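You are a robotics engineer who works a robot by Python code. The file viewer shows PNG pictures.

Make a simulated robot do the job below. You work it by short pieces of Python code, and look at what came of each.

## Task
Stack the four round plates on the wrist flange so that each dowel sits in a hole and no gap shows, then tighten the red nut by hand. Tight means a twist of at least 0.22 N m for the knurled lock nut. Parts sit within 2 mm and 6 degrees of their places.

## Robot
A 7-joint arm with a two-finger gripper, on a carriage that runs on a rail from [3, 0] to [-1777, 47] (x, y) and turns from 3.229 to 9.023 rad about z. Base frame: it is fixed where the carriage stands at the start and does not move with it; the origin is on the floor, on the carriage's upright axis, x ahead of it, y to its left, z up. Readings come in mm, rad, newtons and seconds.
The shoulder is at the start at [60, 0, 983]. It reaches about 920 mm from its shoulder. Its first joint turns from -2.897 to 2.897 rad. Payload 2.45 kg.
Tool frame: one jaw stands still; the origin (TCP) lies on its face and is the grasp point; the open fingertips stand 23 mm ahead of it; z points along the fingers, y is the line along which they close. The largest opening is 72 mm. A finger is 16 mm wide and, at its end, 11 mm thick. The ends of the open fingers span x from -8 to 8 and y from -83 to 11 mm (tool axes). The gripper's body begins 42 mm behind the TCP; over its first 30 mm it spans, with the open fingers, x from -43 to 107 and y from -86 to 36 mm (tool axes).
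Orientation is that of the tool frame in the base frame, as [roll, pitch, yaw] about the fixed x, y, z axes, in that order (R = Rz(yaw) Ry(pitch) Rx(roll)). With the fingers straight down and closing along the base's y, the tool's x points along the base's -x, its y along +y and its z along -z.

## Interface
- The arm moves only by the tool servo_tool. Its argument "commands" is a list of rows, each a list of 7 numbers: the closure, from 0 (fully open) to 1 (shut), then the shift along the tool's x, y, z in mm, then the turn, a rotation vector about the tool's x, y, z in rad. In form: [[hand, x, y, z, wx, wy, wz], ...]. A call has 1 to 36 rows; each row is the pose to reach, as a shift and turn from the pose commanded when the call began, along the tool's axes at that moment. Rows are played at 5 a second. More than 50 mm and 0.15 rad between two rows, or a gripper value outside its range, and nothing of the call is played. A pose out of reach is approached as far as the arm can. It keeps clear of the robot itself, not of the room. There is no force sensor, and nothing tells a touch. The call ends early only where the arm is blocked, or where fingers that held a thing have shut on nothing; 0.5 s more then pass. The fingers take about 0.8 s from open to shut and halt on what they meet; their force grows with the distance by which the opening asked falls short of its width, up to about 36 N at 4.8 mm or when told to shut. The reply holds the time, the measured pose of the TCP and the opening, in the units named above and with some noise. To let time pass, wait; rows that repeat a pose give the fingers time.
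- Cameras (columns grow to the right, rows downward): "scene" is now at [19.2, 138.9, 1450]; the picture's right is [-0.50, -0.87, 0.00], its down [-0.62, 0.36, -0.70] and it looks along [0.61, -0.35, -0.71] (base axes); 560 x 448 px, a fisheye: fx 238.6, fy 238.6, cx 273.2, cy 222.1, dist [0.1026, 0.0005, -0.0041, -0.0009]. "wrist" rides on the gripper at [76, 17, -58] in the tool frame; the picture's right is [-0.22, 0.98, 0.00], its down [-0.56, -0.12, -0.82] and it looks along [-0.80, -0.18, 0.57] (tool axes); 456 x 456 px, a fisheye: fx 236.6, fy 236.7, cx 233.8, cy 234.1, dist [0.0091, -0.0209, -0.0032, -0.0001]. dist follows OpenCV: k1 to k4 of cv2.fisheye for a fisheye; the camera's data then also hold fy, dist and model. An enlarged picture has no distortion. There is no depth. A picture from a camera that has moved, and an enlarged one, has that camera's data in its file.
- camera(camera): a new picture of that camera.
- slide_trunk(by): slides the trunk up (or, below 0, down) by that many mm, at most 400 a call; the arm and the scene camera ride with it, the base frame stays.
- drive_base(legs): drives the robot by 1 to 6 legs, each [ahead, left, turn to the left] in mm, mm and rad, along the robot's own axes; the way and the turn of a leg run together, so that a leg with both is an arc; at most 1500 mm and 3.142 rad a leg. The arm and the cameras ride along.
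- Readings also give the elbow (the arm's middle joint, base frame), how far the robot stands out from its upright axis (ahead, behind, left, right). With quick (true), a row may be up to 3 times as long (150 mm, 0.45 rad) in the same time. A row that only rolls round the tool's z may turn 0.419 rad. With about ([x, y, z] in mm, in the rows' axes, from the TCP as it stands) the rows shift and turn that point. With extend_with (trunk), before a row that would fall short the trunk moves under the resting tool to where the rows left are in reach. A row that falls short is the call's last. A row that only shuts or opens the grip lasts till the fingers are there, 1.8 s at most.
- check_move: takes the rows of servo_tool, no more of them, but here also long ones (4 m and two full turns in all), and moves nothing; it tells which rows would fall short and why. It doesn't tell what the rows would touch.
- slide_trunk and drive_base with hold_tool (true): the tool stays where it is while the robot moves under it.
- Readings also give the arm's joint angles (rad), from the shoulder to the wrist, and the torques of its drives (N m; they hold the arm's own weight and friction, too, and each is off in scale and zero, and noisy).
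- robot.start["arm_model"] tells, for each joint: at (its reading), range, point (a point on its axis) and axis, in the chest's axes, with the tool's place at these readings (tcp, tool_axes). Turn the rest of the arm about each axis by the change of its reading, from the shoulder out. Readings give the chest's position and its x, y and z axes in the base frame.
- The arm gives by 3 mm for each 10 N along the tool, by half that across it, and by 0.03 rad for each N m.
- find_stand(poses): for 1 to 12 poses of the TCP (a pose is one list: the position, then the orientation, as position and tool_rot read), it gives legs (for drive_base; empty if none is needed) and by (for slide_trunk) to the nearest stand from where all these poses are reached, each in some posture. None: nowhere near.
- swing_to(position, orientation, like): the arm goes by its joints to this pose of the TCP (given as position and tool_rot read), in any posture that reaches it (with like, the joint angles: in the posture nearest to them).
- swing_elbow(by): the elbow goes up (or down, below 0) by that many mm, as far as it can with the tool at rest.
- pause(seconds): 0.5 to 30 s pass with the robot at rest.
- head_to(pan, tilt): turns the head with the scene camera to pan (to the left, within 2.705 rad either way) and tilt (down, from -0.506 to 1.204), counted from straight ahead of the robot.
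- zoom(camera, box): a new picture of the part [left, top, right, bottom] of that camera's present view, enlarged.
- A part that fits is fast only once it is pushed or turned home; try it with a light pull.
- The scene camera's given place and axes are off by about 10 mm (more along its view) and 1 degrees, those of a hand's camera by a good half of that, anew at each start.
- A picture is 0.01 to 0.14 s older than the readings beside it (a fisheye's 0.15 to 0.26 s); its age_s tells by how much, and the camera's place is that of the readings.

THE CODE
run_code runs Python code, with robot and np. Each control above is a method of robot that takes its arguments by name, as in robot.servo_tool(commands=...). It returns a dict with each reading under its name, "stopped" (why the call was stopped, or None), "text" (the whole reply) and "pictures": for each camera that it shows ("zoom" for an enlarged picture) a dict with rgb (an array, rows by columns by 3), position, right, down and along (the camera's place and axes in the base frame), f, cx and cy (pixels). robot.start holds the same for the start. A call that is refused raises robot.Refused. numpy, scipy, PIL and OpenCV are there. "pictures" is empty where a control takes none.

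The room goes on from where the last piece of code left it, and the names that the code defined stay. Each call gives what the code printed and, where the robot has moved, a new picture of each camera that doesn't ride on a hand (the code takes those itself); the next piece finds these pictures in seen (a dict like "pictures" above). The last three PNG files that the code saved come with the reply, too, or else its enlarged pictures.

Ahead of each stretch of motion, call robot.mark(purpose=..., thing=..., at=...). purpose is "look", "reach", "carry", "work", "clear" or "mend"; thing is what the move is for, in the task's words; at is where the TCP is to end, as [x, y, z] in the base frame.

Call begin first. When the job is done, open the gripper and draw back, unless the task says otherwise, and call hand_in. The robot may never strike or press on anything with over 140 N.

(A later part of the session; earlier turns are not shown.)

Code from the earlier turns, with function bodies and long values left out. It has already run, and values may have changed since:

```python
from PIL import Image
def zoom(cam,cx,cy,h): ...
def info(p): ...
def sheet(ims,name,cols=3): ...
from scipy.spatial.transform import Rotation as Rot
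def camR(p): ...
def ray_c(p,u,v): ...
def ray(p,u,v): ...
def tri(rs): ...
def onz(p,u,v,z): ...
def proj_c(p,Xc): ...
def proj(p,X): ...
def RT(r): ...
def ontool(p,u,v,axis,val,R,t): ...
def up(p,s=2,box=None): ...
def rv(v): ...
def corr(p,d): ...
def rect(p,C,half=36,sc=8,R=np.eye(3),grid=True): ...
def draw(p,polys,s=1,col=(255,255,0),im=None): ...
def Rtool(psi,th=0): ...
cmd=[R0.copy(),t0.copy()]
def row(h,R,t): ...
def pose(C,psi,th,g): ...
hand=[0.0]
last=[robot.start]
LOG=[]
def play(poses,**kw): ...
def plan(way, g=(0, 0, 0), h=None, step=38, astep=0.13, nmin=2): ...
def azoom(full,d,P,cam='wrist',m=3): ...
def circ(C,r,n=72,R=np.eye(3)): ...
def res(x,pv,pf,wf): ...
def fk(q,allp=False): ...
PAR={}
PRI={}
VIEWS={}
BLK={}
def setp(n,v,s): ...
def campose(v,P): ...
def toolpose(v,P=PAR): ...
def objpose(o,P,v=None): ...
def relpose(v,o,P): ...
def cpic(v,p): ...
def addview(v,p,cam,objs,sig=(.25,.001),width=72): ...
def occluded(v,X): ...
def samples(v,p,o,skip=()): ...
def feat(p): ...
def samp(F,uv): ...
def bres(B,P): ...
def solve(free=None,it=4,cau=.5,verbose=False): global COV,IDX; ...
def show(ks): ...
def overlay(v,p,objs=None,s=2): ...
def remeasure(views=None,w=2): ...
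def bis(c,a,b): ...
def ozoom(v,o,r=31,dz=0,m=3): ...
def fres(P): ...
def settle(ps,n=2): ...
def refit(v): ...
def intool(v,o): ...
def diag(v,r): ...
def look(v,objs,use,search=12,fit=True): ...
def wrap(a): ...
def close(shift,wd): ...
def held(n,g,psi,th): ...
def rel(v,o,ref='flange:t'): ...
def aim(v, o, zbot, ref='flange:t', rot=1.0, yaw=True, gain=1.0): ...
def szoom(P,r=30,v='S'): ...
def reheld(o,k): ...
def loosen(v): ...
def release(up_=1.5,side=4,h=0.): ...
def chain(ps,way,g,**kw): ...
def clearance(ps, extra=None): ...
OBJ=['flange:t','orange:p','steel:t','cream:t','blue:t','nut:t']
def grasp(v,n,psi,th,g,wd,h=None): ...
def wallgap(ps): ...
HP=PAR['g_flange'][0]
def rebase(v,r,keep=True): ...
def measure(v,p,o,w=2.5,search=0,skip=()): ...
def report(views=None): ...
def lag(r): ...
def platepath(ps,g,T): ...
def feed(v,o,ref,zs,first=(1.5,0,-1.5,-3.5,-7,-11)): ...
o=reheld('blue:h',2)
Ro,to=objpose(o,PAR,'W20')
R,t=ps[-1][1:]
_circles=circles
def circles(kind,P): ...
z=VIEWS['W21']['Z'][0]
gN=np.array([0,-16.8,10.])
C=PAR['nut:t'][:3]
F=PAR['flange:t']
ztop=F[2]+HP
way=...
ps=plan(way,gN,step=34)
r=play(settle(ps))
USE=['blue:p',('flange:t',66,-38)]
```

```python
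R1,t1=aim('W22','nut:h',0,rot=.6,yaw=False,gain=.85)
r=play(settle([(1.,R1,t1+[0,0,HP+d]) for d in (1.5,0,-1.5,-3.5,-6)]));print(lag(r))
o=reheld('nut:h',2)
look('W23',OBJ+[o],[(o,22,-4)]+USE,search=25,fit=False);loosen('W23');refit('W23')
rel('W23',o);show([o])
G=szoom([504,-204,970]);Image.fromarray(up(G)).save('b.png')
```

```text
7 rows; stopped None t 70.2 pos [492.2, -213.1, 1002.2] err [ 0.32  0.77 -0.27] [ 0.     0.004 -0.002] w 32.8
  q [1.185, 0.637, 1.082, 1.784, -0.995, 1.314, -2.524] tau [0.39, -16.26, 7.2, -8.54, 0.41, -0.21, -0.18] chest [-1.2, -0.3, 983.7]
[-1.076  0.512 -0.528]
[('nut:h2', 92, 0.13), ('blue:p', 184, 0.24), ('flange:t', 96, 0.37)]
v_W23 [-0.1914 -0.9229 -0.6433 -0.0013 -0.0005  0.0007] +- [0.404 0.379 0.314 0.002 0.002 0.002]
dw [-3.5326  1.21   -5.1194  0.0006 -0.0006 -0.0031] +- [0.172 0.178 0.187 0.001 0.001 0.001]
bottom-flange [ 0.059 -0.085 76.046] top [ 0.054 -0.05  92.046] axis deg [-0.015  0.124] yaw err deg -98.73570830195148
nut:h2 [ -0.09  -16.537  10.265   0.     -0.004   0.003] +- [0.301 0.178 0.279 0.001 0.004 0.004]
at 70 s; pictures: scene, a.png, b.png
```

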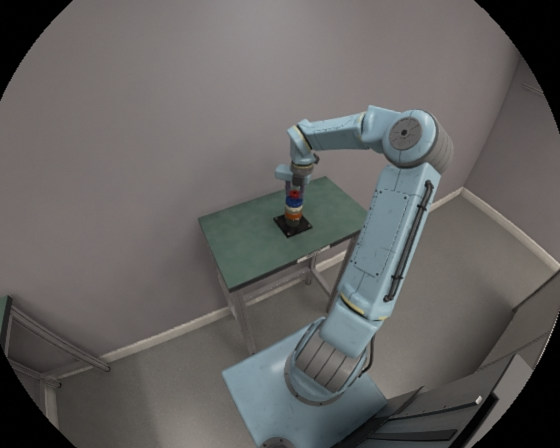

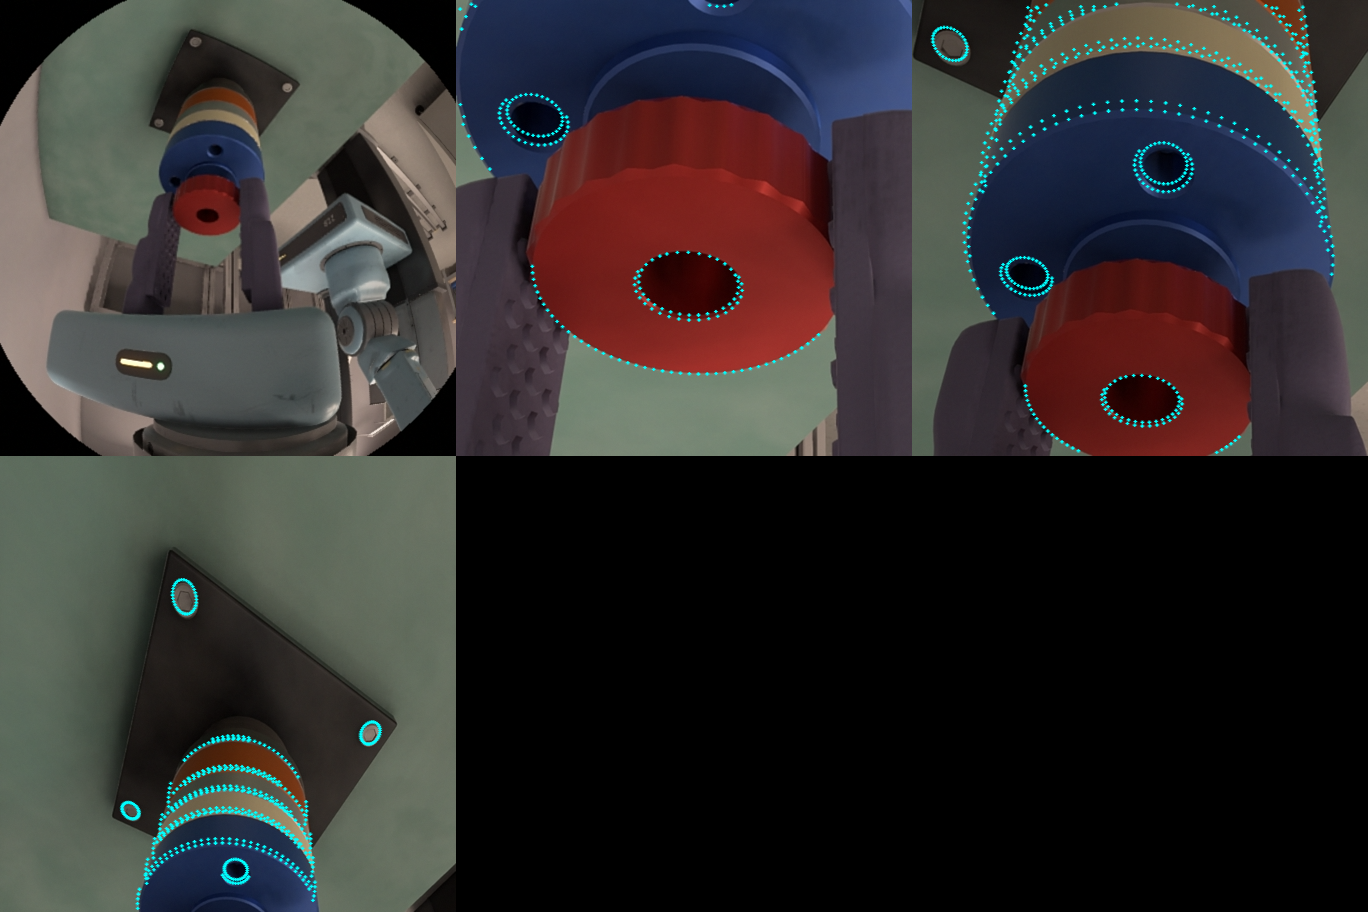

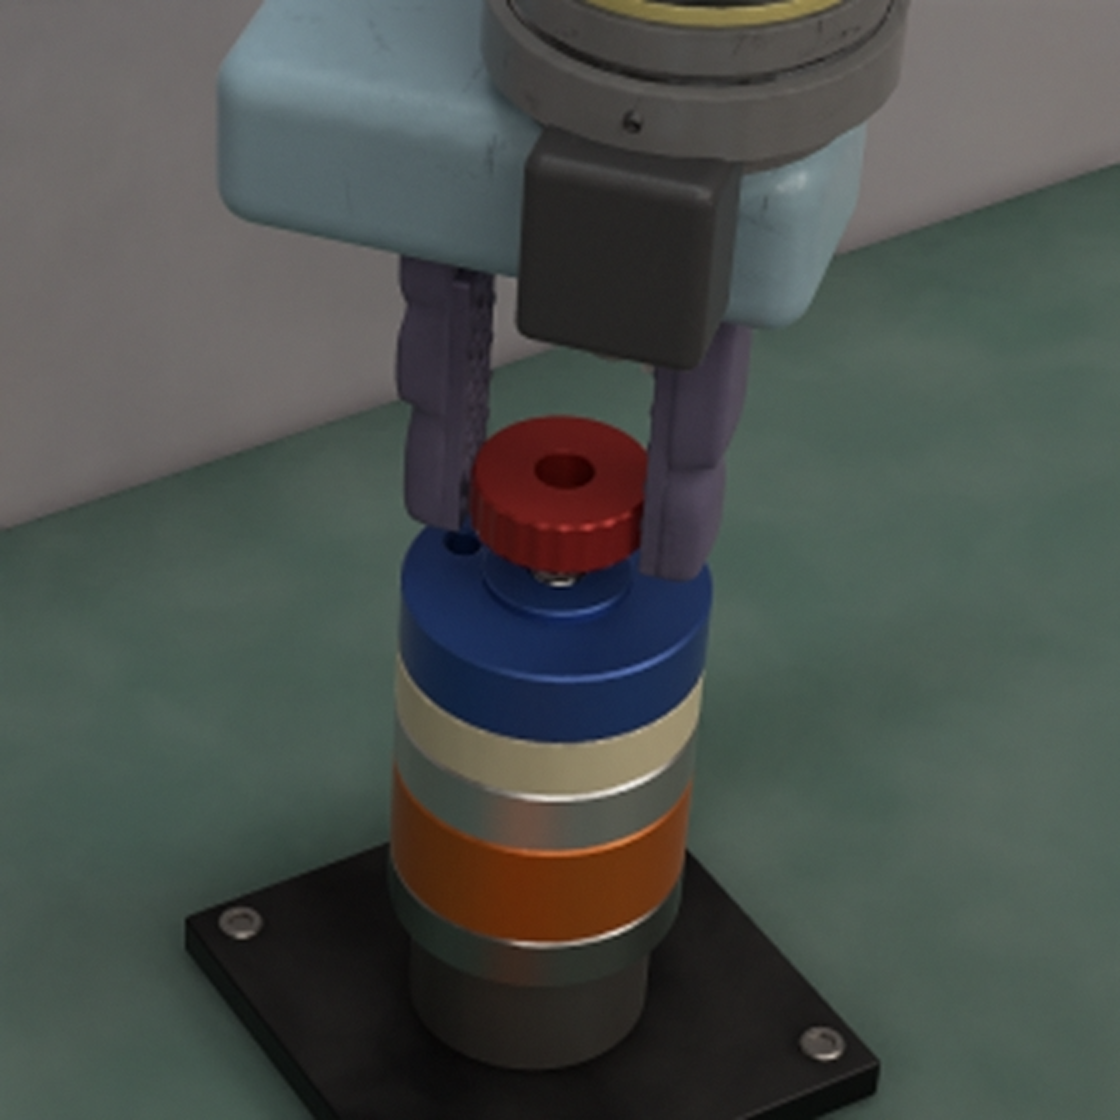

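```python
R1,t1=aim('W23',o,0,rot=.5,yaw=False,gain=.5)
r=play(settle([(1.,R1,t1+[0,0,d]) for d in (74.5,72.5,71)]));print(lag(r))
o=reheld(o,3)
look('W24',OBJ+[o],[(o,22,-4)]+USE,search=25,fit=False);loosen('W24');refit('W24')
rel('W24',o);show([o])
```

```text
5 rows; stopped None t 71.3 pos [492.1, -213.1, 1002.1] err [0.24 0.75 4.68] [-0.001 -0.003 -0.007] w 32.8
  q [1.189, 0.639, 1.082, 1.785, -0.993, 1.307, -2.52] tau [0.06, -12.57, 4.61, -5.05, 0.32, -0.2, -0.1] chest [-1.7, -0.1, 983.8]
[-1.617 -0.808  3.655]
[('nut:h3', 93, 0.13), ('blue:p', 185, 0.24), ('flange:t', 96, 0.37)]
v_W24 [-1.1469 -0.0584 -0.4183 -0.0002  0.003  -0.0003] +- [0.384 0.359 0.302 0.002 0.002 0.002]
dw [-3.5374  1.2028 -5.1139  0.0006 -0.0006 -0.0032] +- [0.168 0.172 0.181 0.001 0.001 0.001]
bottom-flange [ 0.066 -0.123 75.988] top [ 0.024 -0.088 91.988] axis deg [-0.15   0.127] yaw err deg -98.75982526902898
nut:h3 [ -0.026 -16.503  10.183   0.     -0.002   0.003] +- [0.297 0.173 0.272 0.001 0.004 0.004]
at 71 s; pictures: scene, a.png
```

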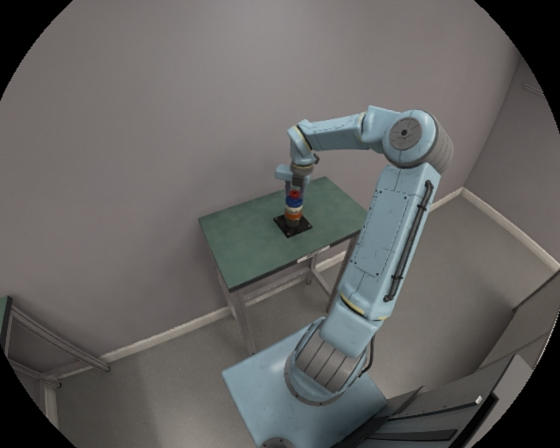

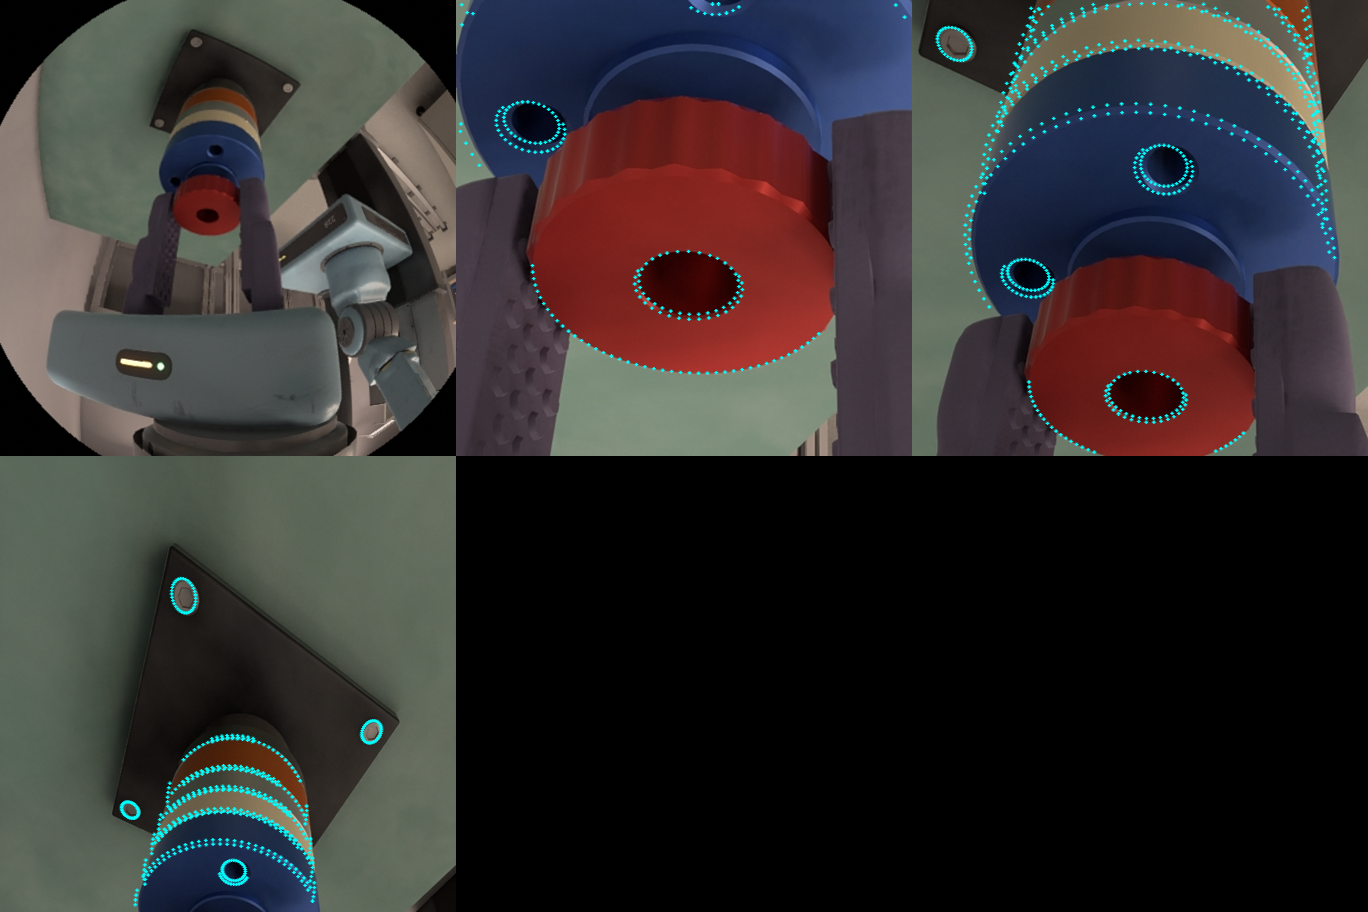

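```python
def spin(angs,hs,g,shifts=None,**kw):
    # rows that roll about the tool-z line through g; shifts in the call's tool axes
    g=np.array(g,float);shifts=np.zeros((len(angs),3)) if shifts is None else np.array(shifts,float);hs=np.ones(len(angs))*hs
    rows=[[float(h),*map(float,s),0.,0.,float(a)] for h,s,a in zip(hs,shifts,angs)]
    r=robot.servo_tool(commands=rows,about=g.tolist(),**kw)
    R=cmd[0]@rv([0,0,angs[-1]]);cmd[1]=cmd[1]+cmd[0]@(g+shifts[-1])-R@g;cmd[0]=R;hand[0]=hs[-1];last[0]=r
    Rr,t=RT(r);LOG.append((cmd[0].copy(),cmd[1].copy(),{k:v for k,v in r.items() if k!='pictures'}))
    print(len(rows),'rows; stopped',r['stopped'],'t',r['clock'],'pos',r['position'],'lag',lag(r).round(2),Rot.from_matrix(fk(r['joint angles'])[0]@cmd[0].T).as_rotvec().round(4),'w',r['width'])
    print('  q',r['joint angles'],'tau',r['joint torques'])
    if r['stopped']:print(r['text'])
    return r
def ramp(A,step):
    n=2
    while True:
        v=np.minimum(1,np.minimum(np.arange(1,n+1),np.arange(n,0,-1))/3.)
        if abs(A)*v.max()/v.sum()<=step: return A*np.cumsum(v)/v.sum()
        n+=1
gN=np.array([-.05,-16.55,10.2])
print('cmd axis',cmd[0][:,2],'cmd nut',cmd[1]+cmd[0]@gN-F[:3])
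A=np.radians(345)
robot.mark(purpose='work',thing='red nut',at=pose(F[:3]+[0,0,90.5],310-345,0,gN)[1].round(0).tolist())
an=np.r_[ramp(A,.3),A,A]
sh=np.c_[0*an,0*an,-2.8*np.minimum(1,an/.6)+1.5*an/(2*np.pi)]
try: r=spin(an,1,gN,sh)
except robot.Refused as e: print('refused',e)
```

```text
cmd axis [-0.     0.002 -1.   ] cmd nut [ 0.335  0.316 87.918]
refused row 2 steps farther than a row can; nothing moved
at 71 s; pictures: scene
```

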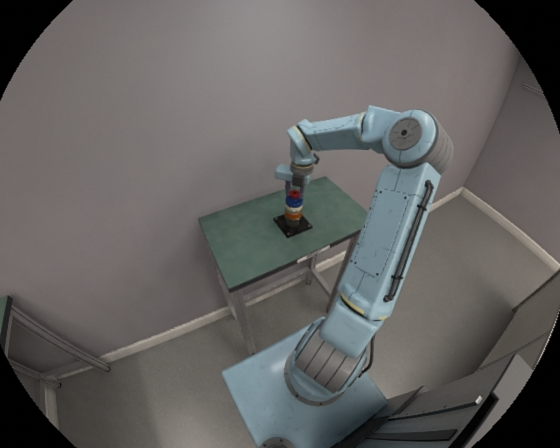

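```python
sh=np.c_[0*an,0*an,0*an-2.]
try: r=spin(an,1,gN,sh);QUICK=False
except robot.Refused as e:
    print('refused',e);QUICK=True
    sh=np.c_[0*an,0*an,-2.8*np.minimum(1,an/.6)+1.5*an/(2*np.pi)]
    r=spin(an,1,gN,sh,quick=True)
def nutlook(v):
    global o
    o=reheld(o,v)
    look(v,OBJ+[o],[(o,22,-4)]+USE,search=25,fit=False);loosen(v);refit(v)
    rel(v,o);show([o])
    print('cmd nut',cmd[1]+cmd[0]@PAR[o][:3]-F[:3])
nutlook('W25');print(r['text'])
```

```text
refused row 2 steps farther than a row can; nothing moved
25 rows; stopped None t 76.4 pos [494.6, -216.7, 1000.7] lag [-1.55 -0.66  1.59] [ 0.001 -0.001  0.002] w 32.8
  q [0.271, 0.429, -0.26, 1.77, -0.171, 1.126, 2.859] tau [0.4, -15.59, -0.23, -8.56, 0.39, -0.12, -0.13]
[('nut:hW25', 91, 0.12), ('blue:p', 187, 0.25), ('flange:t', 96, 0.36)]
v_W25 [-1.362  -0.7081 -0.5586  0.      0.0058 -0.0034] +- [0.376 0.356 0.288 0.002 0.002 0.002]
dw [-3.5364  1.188  -5.1162  0.0006 -0.0006 -0.0032] +- [0.164 0.166 0.176 0.001 0.001 0.001]
bottom-flange [ 0.009 -0.022 74.545] top [-0.024 -0.002 90.545] axis deg [-0.119  0.072] yaw err deg -83.01730391707129
nut:hW25 [ -0.153 -16.567  10.152   0.     -0.001   0.005] +- [0.296 0.169 0.267 0.001 0.004 0.004]
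cmd nut [ 0.261  0.385 89.329]
clock: 76.4
position: [494.6, -216.7, 1000.7]
tool_rot: [-3.139, 0.002, -0.606]
width: 32.8
joint angles: [0.271, 0.429, -0.26, 1.77, -0.171, 1.126, 2.859]
joint torques: [0.4, -15.59, -0.23, -8.56, 0.39, -0.12, -0.13]
elbow: [250.7, -66.1, 1336.1]
joints allow a turn about the tool's z of: [2.094, -6.283]
trunk travel left (down, up): [-466.0, 124.0]
robot x, y, heading: [-0.7, 4.8, -0.001]
stands out: [575.0, 1990.0, 218.0, 304.0]
chest position: [-1.4, -0.2, 983.2]
chest axes: [[1.0, 0.0, 0.0003], [0.0, 1.0, -0.0001], [-0.0003, 0.0001, 1.0]]
head pan, tilt: [-0.524, 0.794]
at 76 s; pictures: scene, a.png
```

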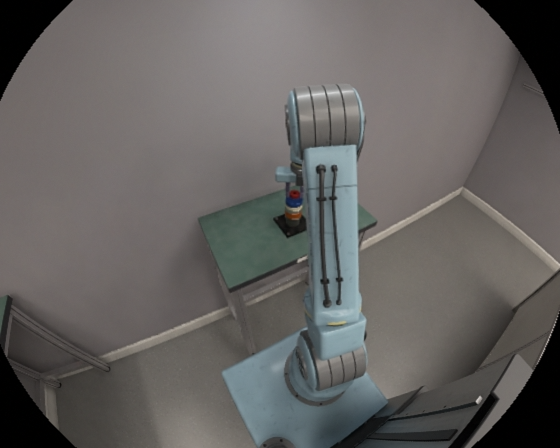

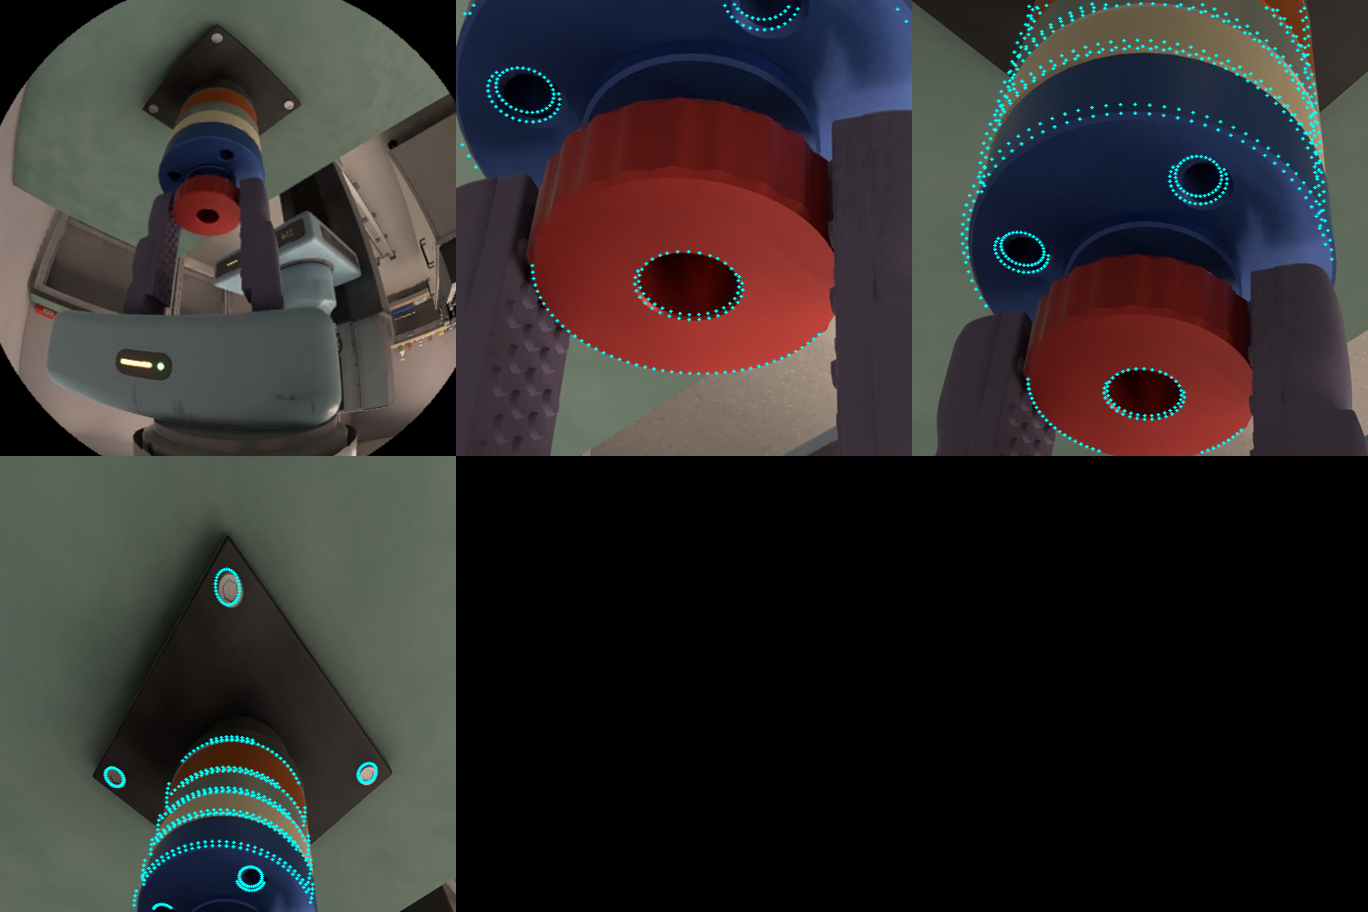

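```python
def windback(deg,dz):
    a=ramp(-np.radians(deg),.4);n=len(a);ho=1-45/72
    an=np.r_[0,a,a[-1],a[-1]];k=np.r_[0,2.5,4.5,[5.5]*(n-5),4.5,3,1.2,.2,.2]
    hs=np.r_[[ho]*(n-1),1-42/72,1-39/72,1-32/72,1]
    sh=np.c_[-k*np.sin(an),k*np.cos(an),np.r_[dz*.5,[dz]*(n+2)]]
    return spin(an,hs,gN,sh,quick=True)
def axisfix():
    e=np.r_[(F[:3]+[.3,.35,0]-(cmd[1]+cmd[0]@gN))[:2],0];return cmd[0].T@e
def stroke(deg,step=.3,push=.5,hold=2):
    A=np.radians(deg);an=np.r_[ramp(A,step),[A]*hold]
    sh=np.c_[0*an,0*an,push*np.minimum(1,an/.6)+1.5*an/(2*np.pi)]+axisfix()
    return spin(an,1,gN,sh,quick=step>.149)
robot.mark(purpose='reach',thing='red nut',at=(cmd[1]+[0,0,1]).round(0).tolist())
r=windback(360,-1.8)
assert 31<r['width']<35 and not r['stopped']
robot.mark(purpose='work',thing='red nut',at=pose(F[:3]+[0,0,89],-50,0,gN)[1].round(0).tolist())
r=stroke(375)
nutlook('W26');print(r['text'])
```

```text
21 rows; stopped None t 81.2 pos [495.1, -217.1, 1000.5] lag [-0.74 -0.27 -0.11] [ 0.001 -0.001  0.001] w 32.8
  q [1.199, 0.668, 1.114, 1.77, -1.033, 1.337, -2.779] tau [1.01, -16.42, 6.32, -7.69, 0.32, 0.43, -0.3]
26 rows; stopped None t 86.6 pos [492.0, -214.3, 998.5] lag [-0.41 -0.41 -0.04] [-0.001 -0.004 -0.007] w 32.8
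  q [0.103, 0.449, -0.483, 1.789, -0.054, 1.127, 3.025] tau [0.2, -15.91, -1.67, -7.63, 0.08, 0.7, -0.2]
[('nut:hW26', 96, 0.14), ('blue:p', 182, 0.25), ('flange:t', 96, 0.39)]
v_W26 [-0.8837 -1.131  -0.7172 -0.005   0.0062 -0.0022] +- [0.357 0.33  0.284 0.002 0.002 0.002]
dw [-3.5465  1.1619 -5.1147  0.0006 -0.0005 -0.0032] +- [0.161 0.162 0.172 0.001 0.001 0.001]
bottom-flange [ 0.03  -0.165 73.072] top [ 0.02  -0.15  89.072] axis deg [-0.035  0.053] yaw err deg -98.59327813728649
nut:hW26 [ -0.753 -16.512   9.889   0.     -0.001   0.006] +- [0.295 0.166 0.262 0.001 0.004 0.004]
cmd nut [-0.182  0.868 89.331]
clock: 86.6
position: [492.0, -214.3, 998.5]
tool_rot: [-3.138, -0.002, -0.88]
width: 32.8
joint angles: [0.103, 0.449, -0.483, 1.789, -0.054, 1.127, 3.025]
joint torques: [0.2, -15.91, -1.67, -7.63, 0.08, 0.7, -0.2]
elbow: [267.6, -38.1, 1333.3]
joints allow a turn about the tool's z of: [1.745, -6.283]
trunk travel left (down, up): [-466.0, 124.0]
robot x, y, heading: [-0.7, 4.8, -0.001]
stands out: [566.0, 1990.0, 219.0, 314.0]
chest position: [-1.1, -0.3, 983.5]
chest axes: [[1.0, 0.0, -0.0001], [0.0, 1.0, 0.0001], [0.0001, -0.0001, 1.0]]
head pan, tilt: [-0.524, 0.794]
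at 87 s; pictures: scene, a.png
```

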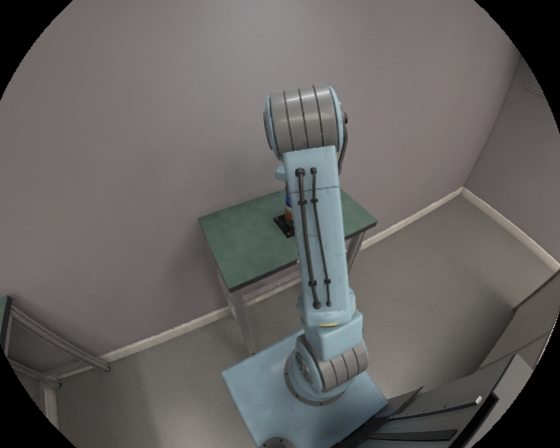

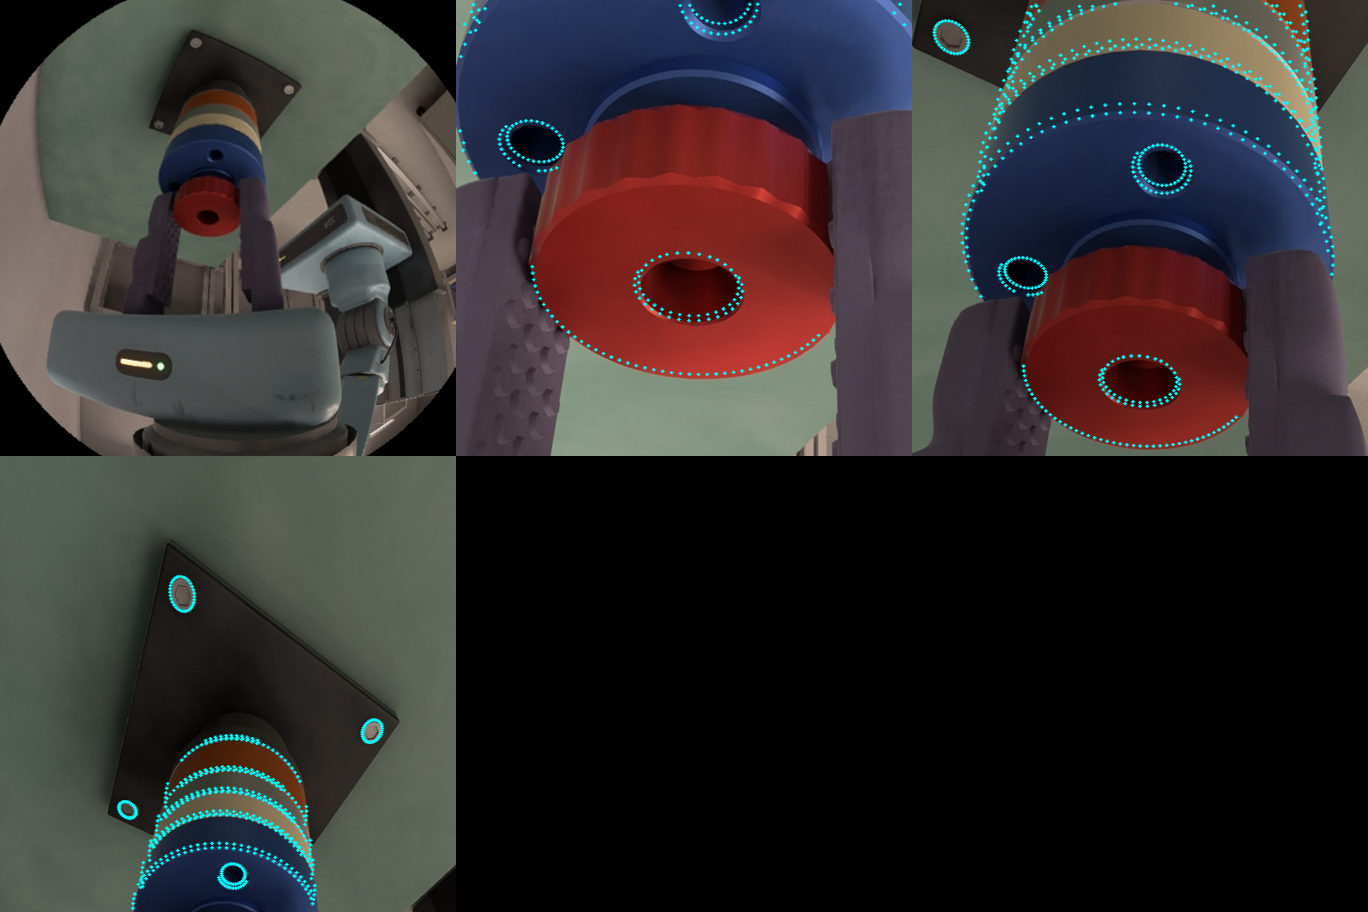

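```python
def nutlook(v):
    global o
    o=reheld(o,v)
    Z=look(v,OBJ+[o],[(o,22,-4)]+USE,search=25,fit=False);loosen(v);refit(v)
    sheet([VIEWS[v]['full']['rgb']]+[overlay(v,z,['blue:p',o],s=1) for z in Z],'a.png',4)
    rel(v,o);show([o,'blue:p'])
    print('cmd nut',cmd[1]+cmd[0]@PAR[o][:3]-F[:3])
robot.mark(purpose='reach',thing='red nut',at=pose(F[:3]+[0,0,89],325,0,gN)[1].round(0).tolist())
r=windback(375,-.5)
assert 31<r['width']<35 and not r['stopped']
robot.mark(purpose='work',thing='red nut',at=pose(F[:3]+[0,0,87.5],-50,0,gN)[1].round(0).tolist())
r=stroke(375)
nutlook('W27')
```

```text
22 rows; stopped None t 91.5 pos [495.7, -217.2, 998.9] lag [-0.63 -0.45 -0.99] [0.    0.003 0.004] w 32.2
  q [1.122, 0.599, 0.963, 1.77, -0.904, 1.265, -2.85] tau [1.08, -16.95, 4.54, -8.78, -0.01, 0.13, -0.08]
26 rows; stopped None t 96.8 pos [491.8, -215.0, 995.8] lag [-0.54 -0.07 -0.43] [ 0.003  0.001 -0.004] w 32.2
  q [0.002, 0.482, -0.63, 1.789, 0.024, 1.154, 2.934] tau [0.79, -16.44, -3.39, -8.56, -0.12, 0.15, -0.11]
[('nut:hW27', 89, 0.12), ('blue:p', 175, 0.25), ('flange:t', 96, 0.37)]
v_W27 [-1.1891 -0.5207 -0.718  -0.0008  0.0063 -0.0043] +- [0.345 0.32  0.28  0.002 0.002 0.002]
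dw [-3.5651  1.1601 -5.108   0.0006 -0.0005 -0.0032] +- [0.158 0.158 0.168 0.001 0.001 0.001]
bottom-flange [-0.015 -0.013 71.383] top [-0.01  -0.004 87.383] axis deg [0.018 0.03 ] yaw err deg -98.3645313965908
nut:hW27 [ -0.638 -16.279   9.835   0.     -0.001   0.007] +- [0.313 0.166 0.272 0.001 0.004 0.004]
blue:p [ 503.874 -203.246  966.284   -0.388] +- [0.169 0.169 0.213 0.002]
cmd nut [-0.286  0.63  87.821]
at 97 s; pictures: scene, a.png
```

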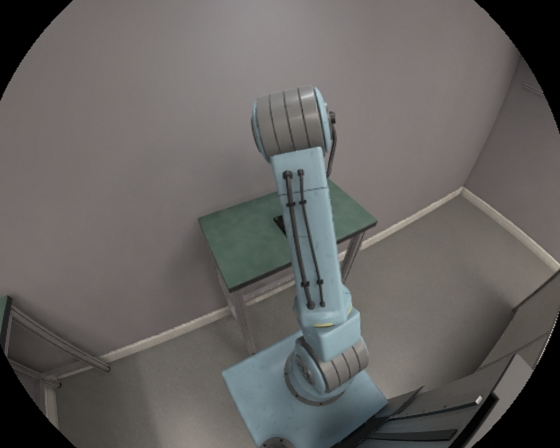

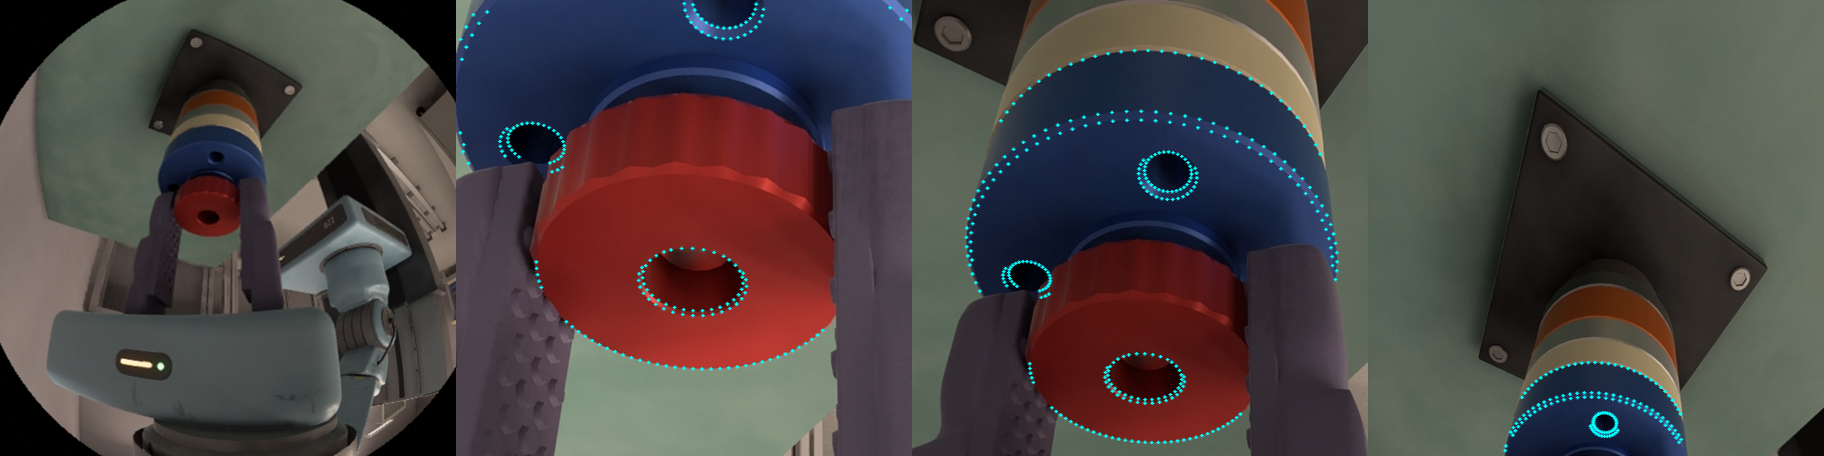

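```python
robot.mark(purpose='reach',thing='red nut',at=pose(F[:3]+[0,0,87.5],325,0,gN)[1].round(0).tolist())
r=windback(375,-.4)
assert 31<r['width']<35 and not r['stopped']
robot.mark(purpose='work',thing='red nut',at=pose(F[:3]+[0,0,86],-20,0,gN)[1].round(0).tolist())
r=stroke(285);tot=285
nutlook('W28')
```

```text
22 rows; stopped None t 101.8 pos [496.0, -217.8, 996.3] lag [ 0.18 -0.09 -1.28] [ 0.004 -0.001 -0.002] w 32.8
  q [1.072, 0.56, 0.869, 1.772, -0.82, 1.223, -2.892] tau [0.66, -16.3, 4.39, -9.05, 0.0, -0.02, -0.2]
21 rows; stopped None t 106.1 pos [514.8, -215.7, 996.1] lag [-0.06 -0.45  0.  ] [-0.001 -0.002 -0.009] w 32.8
  q [0.26, 0.473, -0.255, 1.712, -0.169, 1.141, 1.574] tau [0.44, -16.98, -0.29, -8.75, 0.37, 0.29, -0.13]
[('nut:hW28', 94, 0.25), ('blue:p', 137, 0.27), ('flange:t', 96, 0.36)]
v_W28 [-0.5528 -0.1929 -0.2838  0.0002  0.0035 -0.0017] +- [0.359 0.355 0.271 0.002 0.002 0.002]
dw [-3.558   1.1682 -5.1078  0.0006 -0.0005 -0.0032] +- [0.155 0.154 0.165 0.001 0.001 0.001]
bottom-flange [ 0.35   0.113 70.404] top [ 0.292  0.11  86.404] axis deg [-0.21  -0.009] yaw err deg -8.868619183048471
nut:hW28 [ -0.306 -16.403   9.9     0.      0.      0.002] +- [0.283 0.159 0.249 0.001 0.004 0.004]
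blue:p [ 503.883 -203.255  966.294   -0.388] +- [0.165 0.166 0.209 0.002]
cmd nut [ 0.198  0.076 86.467]
at 106 s; pictures: scene, a.png
```

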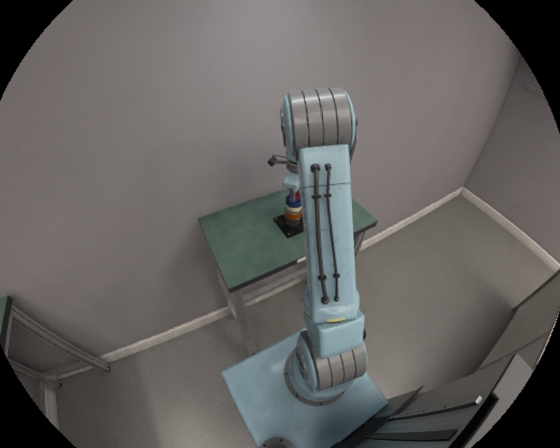

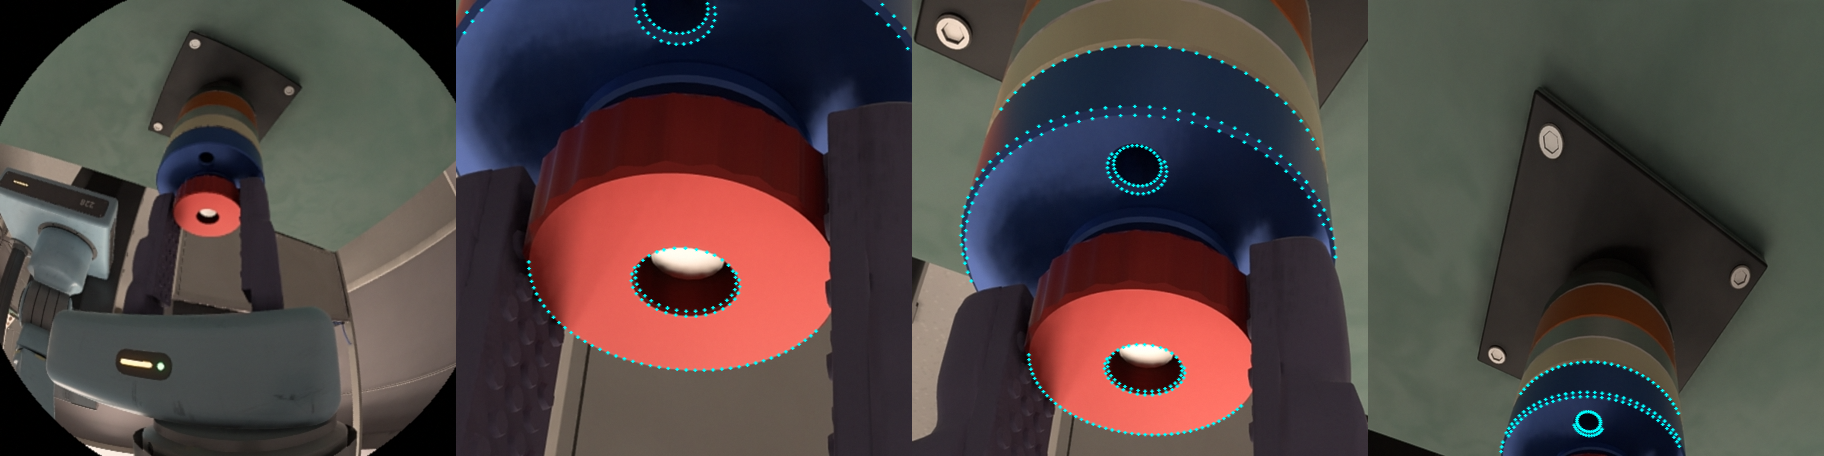

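```python
def nudge(deg):
    a=np.radians(deg);return spin([a],1,gN,[[0,0,1.5*deg/360]])
for i in range(11):
    r=nudge(8.3);tot+=8.3;tq=r['joint torques'][6]+.14;print('   total',round(tot),'twist',round(tq,2))
    if abs(tq)>.36 or r['stopped']:break
```

```text
1 rows; stopped None t 106.7 pos [512.8, -217.2, 996.3] lag [ 0.18 -0.04  0.11] [-0.002 -0.003  0.001] w 32.8
  q [0.237, 0.473, -0.291, 1.717, -0.15, 1.141, 1.689] tau [-0.25, -16.67, -0.47, -7.55, 0.51, 0.55, -0.12]
   total 293 twist 0.02
1 rows; stopped None t 107.2 pos [511.2, -218.3, 994.4] lag [ 0.07  0.25 -0.45] [-0.001 -0.002 -0.002] w 32.8
  q [0.211, 0.475, -0.332, 1.723, -0.127, 1.141, 1.812] tau [-0.31, -16.12, -1.12, -8.74, 0.39, 0.29, -0.11]
   total 302 twist 0.03
1 rows; stopped None t 107.8 pos [509.7, -219.2, 996.2] lag [-0.4  -0.52 -0.11] [-0.001 -0.003 -0.001] w 32.8
  q [0.187, 0.475, -0.372, 1.73, -0.106, 1.141, 1.932] tau [0.05, -17.94, -1.33, -9.09, 0.35, 0.16, -0.11]
   total 310 twist 0.03
1 rows; stopped None t 108.3 pos [506.3, -218.9, 994.9] lag [-0.76 -0.6   0.01] [-0.001 -0.001 -0.002] w 32.8
  q [0.161, 0.476, -0.412, 1.737, -0.086, 1.143, 2.054] tau [0.27, -17.65, -1.66, -9.75, 0.31, 0.34, -0.13]
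   total 318 twist 0.01
1 rows; stopped None t 108.8 pos [505.0, -219.7, 996.0] lag [ 0.23 -0.92 -0.94] [-0.002 -0.001 -0.001] w 32.8
  q [0.154, 0.473, -0.422, 1.744, -0.082, 1.14, 2.194] tau [-0.31, -17.36, -1.02, -8.54, 0.5, 0.46, -0.1]
   total 327 twist 0.04
1 rows; stopped None t 109.4 pos [501.0, -220.1, 994.8] lag [ 0.39 -0.61 -0.73] [-0.002  0.004 -0.002] w 32.8
  q [0.124, 0.476, -0.464, 1.749, -0.065, 1.148, 2.318] tau [-0.18, -17.41, -1.53, -8.56, 0.36, 0.73, -0.13]
   total 335 twist 0.01
1 rows; stopped None t 110.0 pos [499.4, -218.6, 994.6] lag [ 0.45 -0.32 -0.88] [-0.001  0.003 -0.001] w 32.8
  q [0.094, 0.478, -0.506, 1.758, -0.042, 1.148, 2.44] tau [0.03, -17.52, -1.51, -8.74, 0.56, 0.66, -0.12]
   total 343 twist 0.02
1 rows; stopped None t 110.5 pos [497.9, -218.1, 995.4] lag [ 0.49 -0.77 -0.45] [-0.     0.002 -0.   ] w 32.8
  q [0.065, 0.48, -0.548, 1.766, -0.019, 1.15, 2.56] tau [0.43, -17.55, -2.22, -8.65, 0.43, 0.54, -0.08]
   total 351 twist 0.06
1 rows; stopped None t 111.0 pos [495.4, -216.8, 994.9] lag [-0.17 -0.94 -1.1 ] [0.002 0.001 0.004] w 32.8
  q [0.037, 0.483, -0.588, 1.777, 0.005, 1.15, 2.677] tau [0.55, -16.1, -2.68, -7.4, 0.18, 0.41, -0.05]
   total 360 twist 0.09
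1 rows; stopped None t 111.5 pos [492.8, -214.3, 996.0] lag [-0.45 -0.6  -0.34] [ 0.001 -0.001 -0.001] w 32.1
  q [0.002, 0.485, -0.634, 1.787, 0.028, 1.152, 2.805] tau [0.99, -16.67, -3.64, -9.6, 0.05, -0.12, -0.13]
   total 368 twist 0.01
1 rows; stopped None t 112.1 pos [491.9, -213.4, 994.9] lag [ 0.58  0.01 -0.72] [ 0.003 -0.002  0.008] w 32.1
  q [-0.079, 0.513, -0.75, 1.794, 0.094, 1.173, 2.871] tau [1.51, -16.16, -5.28, -9.58, 0.09, -0.27, 0.11]
   total 376 twist 0.25
at 112 s; pictures: scene
```

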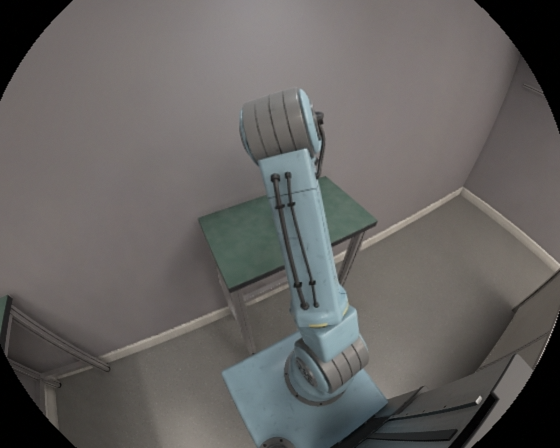

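```python
print(r['text'])
nutlook('W29')
def nutrect(v,oo,sc=16):
    Ro,to=objpose(oo,PAR,v);Rt,tt=toolpose(v)
    im=rect(cpic(v,VIEWS[v]['Z'][0]),to-Ro[:,2]*.8,19,sc,Rt@np.diag([1,-1,-1]))
    return (255*(im/255.)**.6).astype(np.uint8)
sheet([nutrect(v,'nut:h'+v) for v in('W26','W27','W28','W29')],'b.png',2)
```

```text
clock: 112.1
position: [491.9, -213.4, 994.9]
tool_rot: [-3.136, 0.003, -0.889]
width: 32.1
joint angles: [-0.079, 0.513, -0.75, 1.794, 0.094, 1.173, 2.871]
joint torques: [1.51, -16.16, -5.28, -9.58, 0.09, -0.27, 0.11]
elbow: [286.8, -9.5, 1323.5]
joints allow a turn about the tool's z of: [1.745, -6.283]
trunk travel left (down, up): [-466.0, 124.0]
robot x, y, heading: [-0.7, 4.8, -0.001]
stands out: [566.0, 1990.0, 218.0, 314.0]
chest position: [0.1, -0.5, 982.8]
chest axes: [[1.0, 0.0, 0.0], [0.0, 1.0, -0.0002], [0.0, 0.0002, 1.0]]
head pan, tilt: [-0.524, 0.794]
[('nut:hW29', 89, 0.12), ('blue:p', 112, 0.4), ('flange:t', 54, 0.46)]
v_W29 [-0.3284  3.2812  0.9796  0.0273  0.0086 -0.0106] +- [0.435 0.347 0.326 0.002 0.003 0.002]
dw [-3.5627  1.1956 -5.1144  0.0006 -0.0005 -0.0032] +- [0.153 0.151 0.162 0.001 0.001 0.001]
bottom-flange [ 0.036  0.213 68.923] top [-0.234  0.56  84.917] axis deg [-0.967  1.245] yaw err deg -98.70535039611534
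nut:hW29 [  0.337 -16.34   10.249   0.      0.      0.005] +- [0.295 0.158 0.26  0.001 0.004 0.004]
blue:p [ 503.897 -203.292  966.284   -0.388] +- [0.163 0.164 0.207 0.002]
cmd nut [ 0.377 -0.079 85.737]
at 112 s; pictures: a.png, b.png
```

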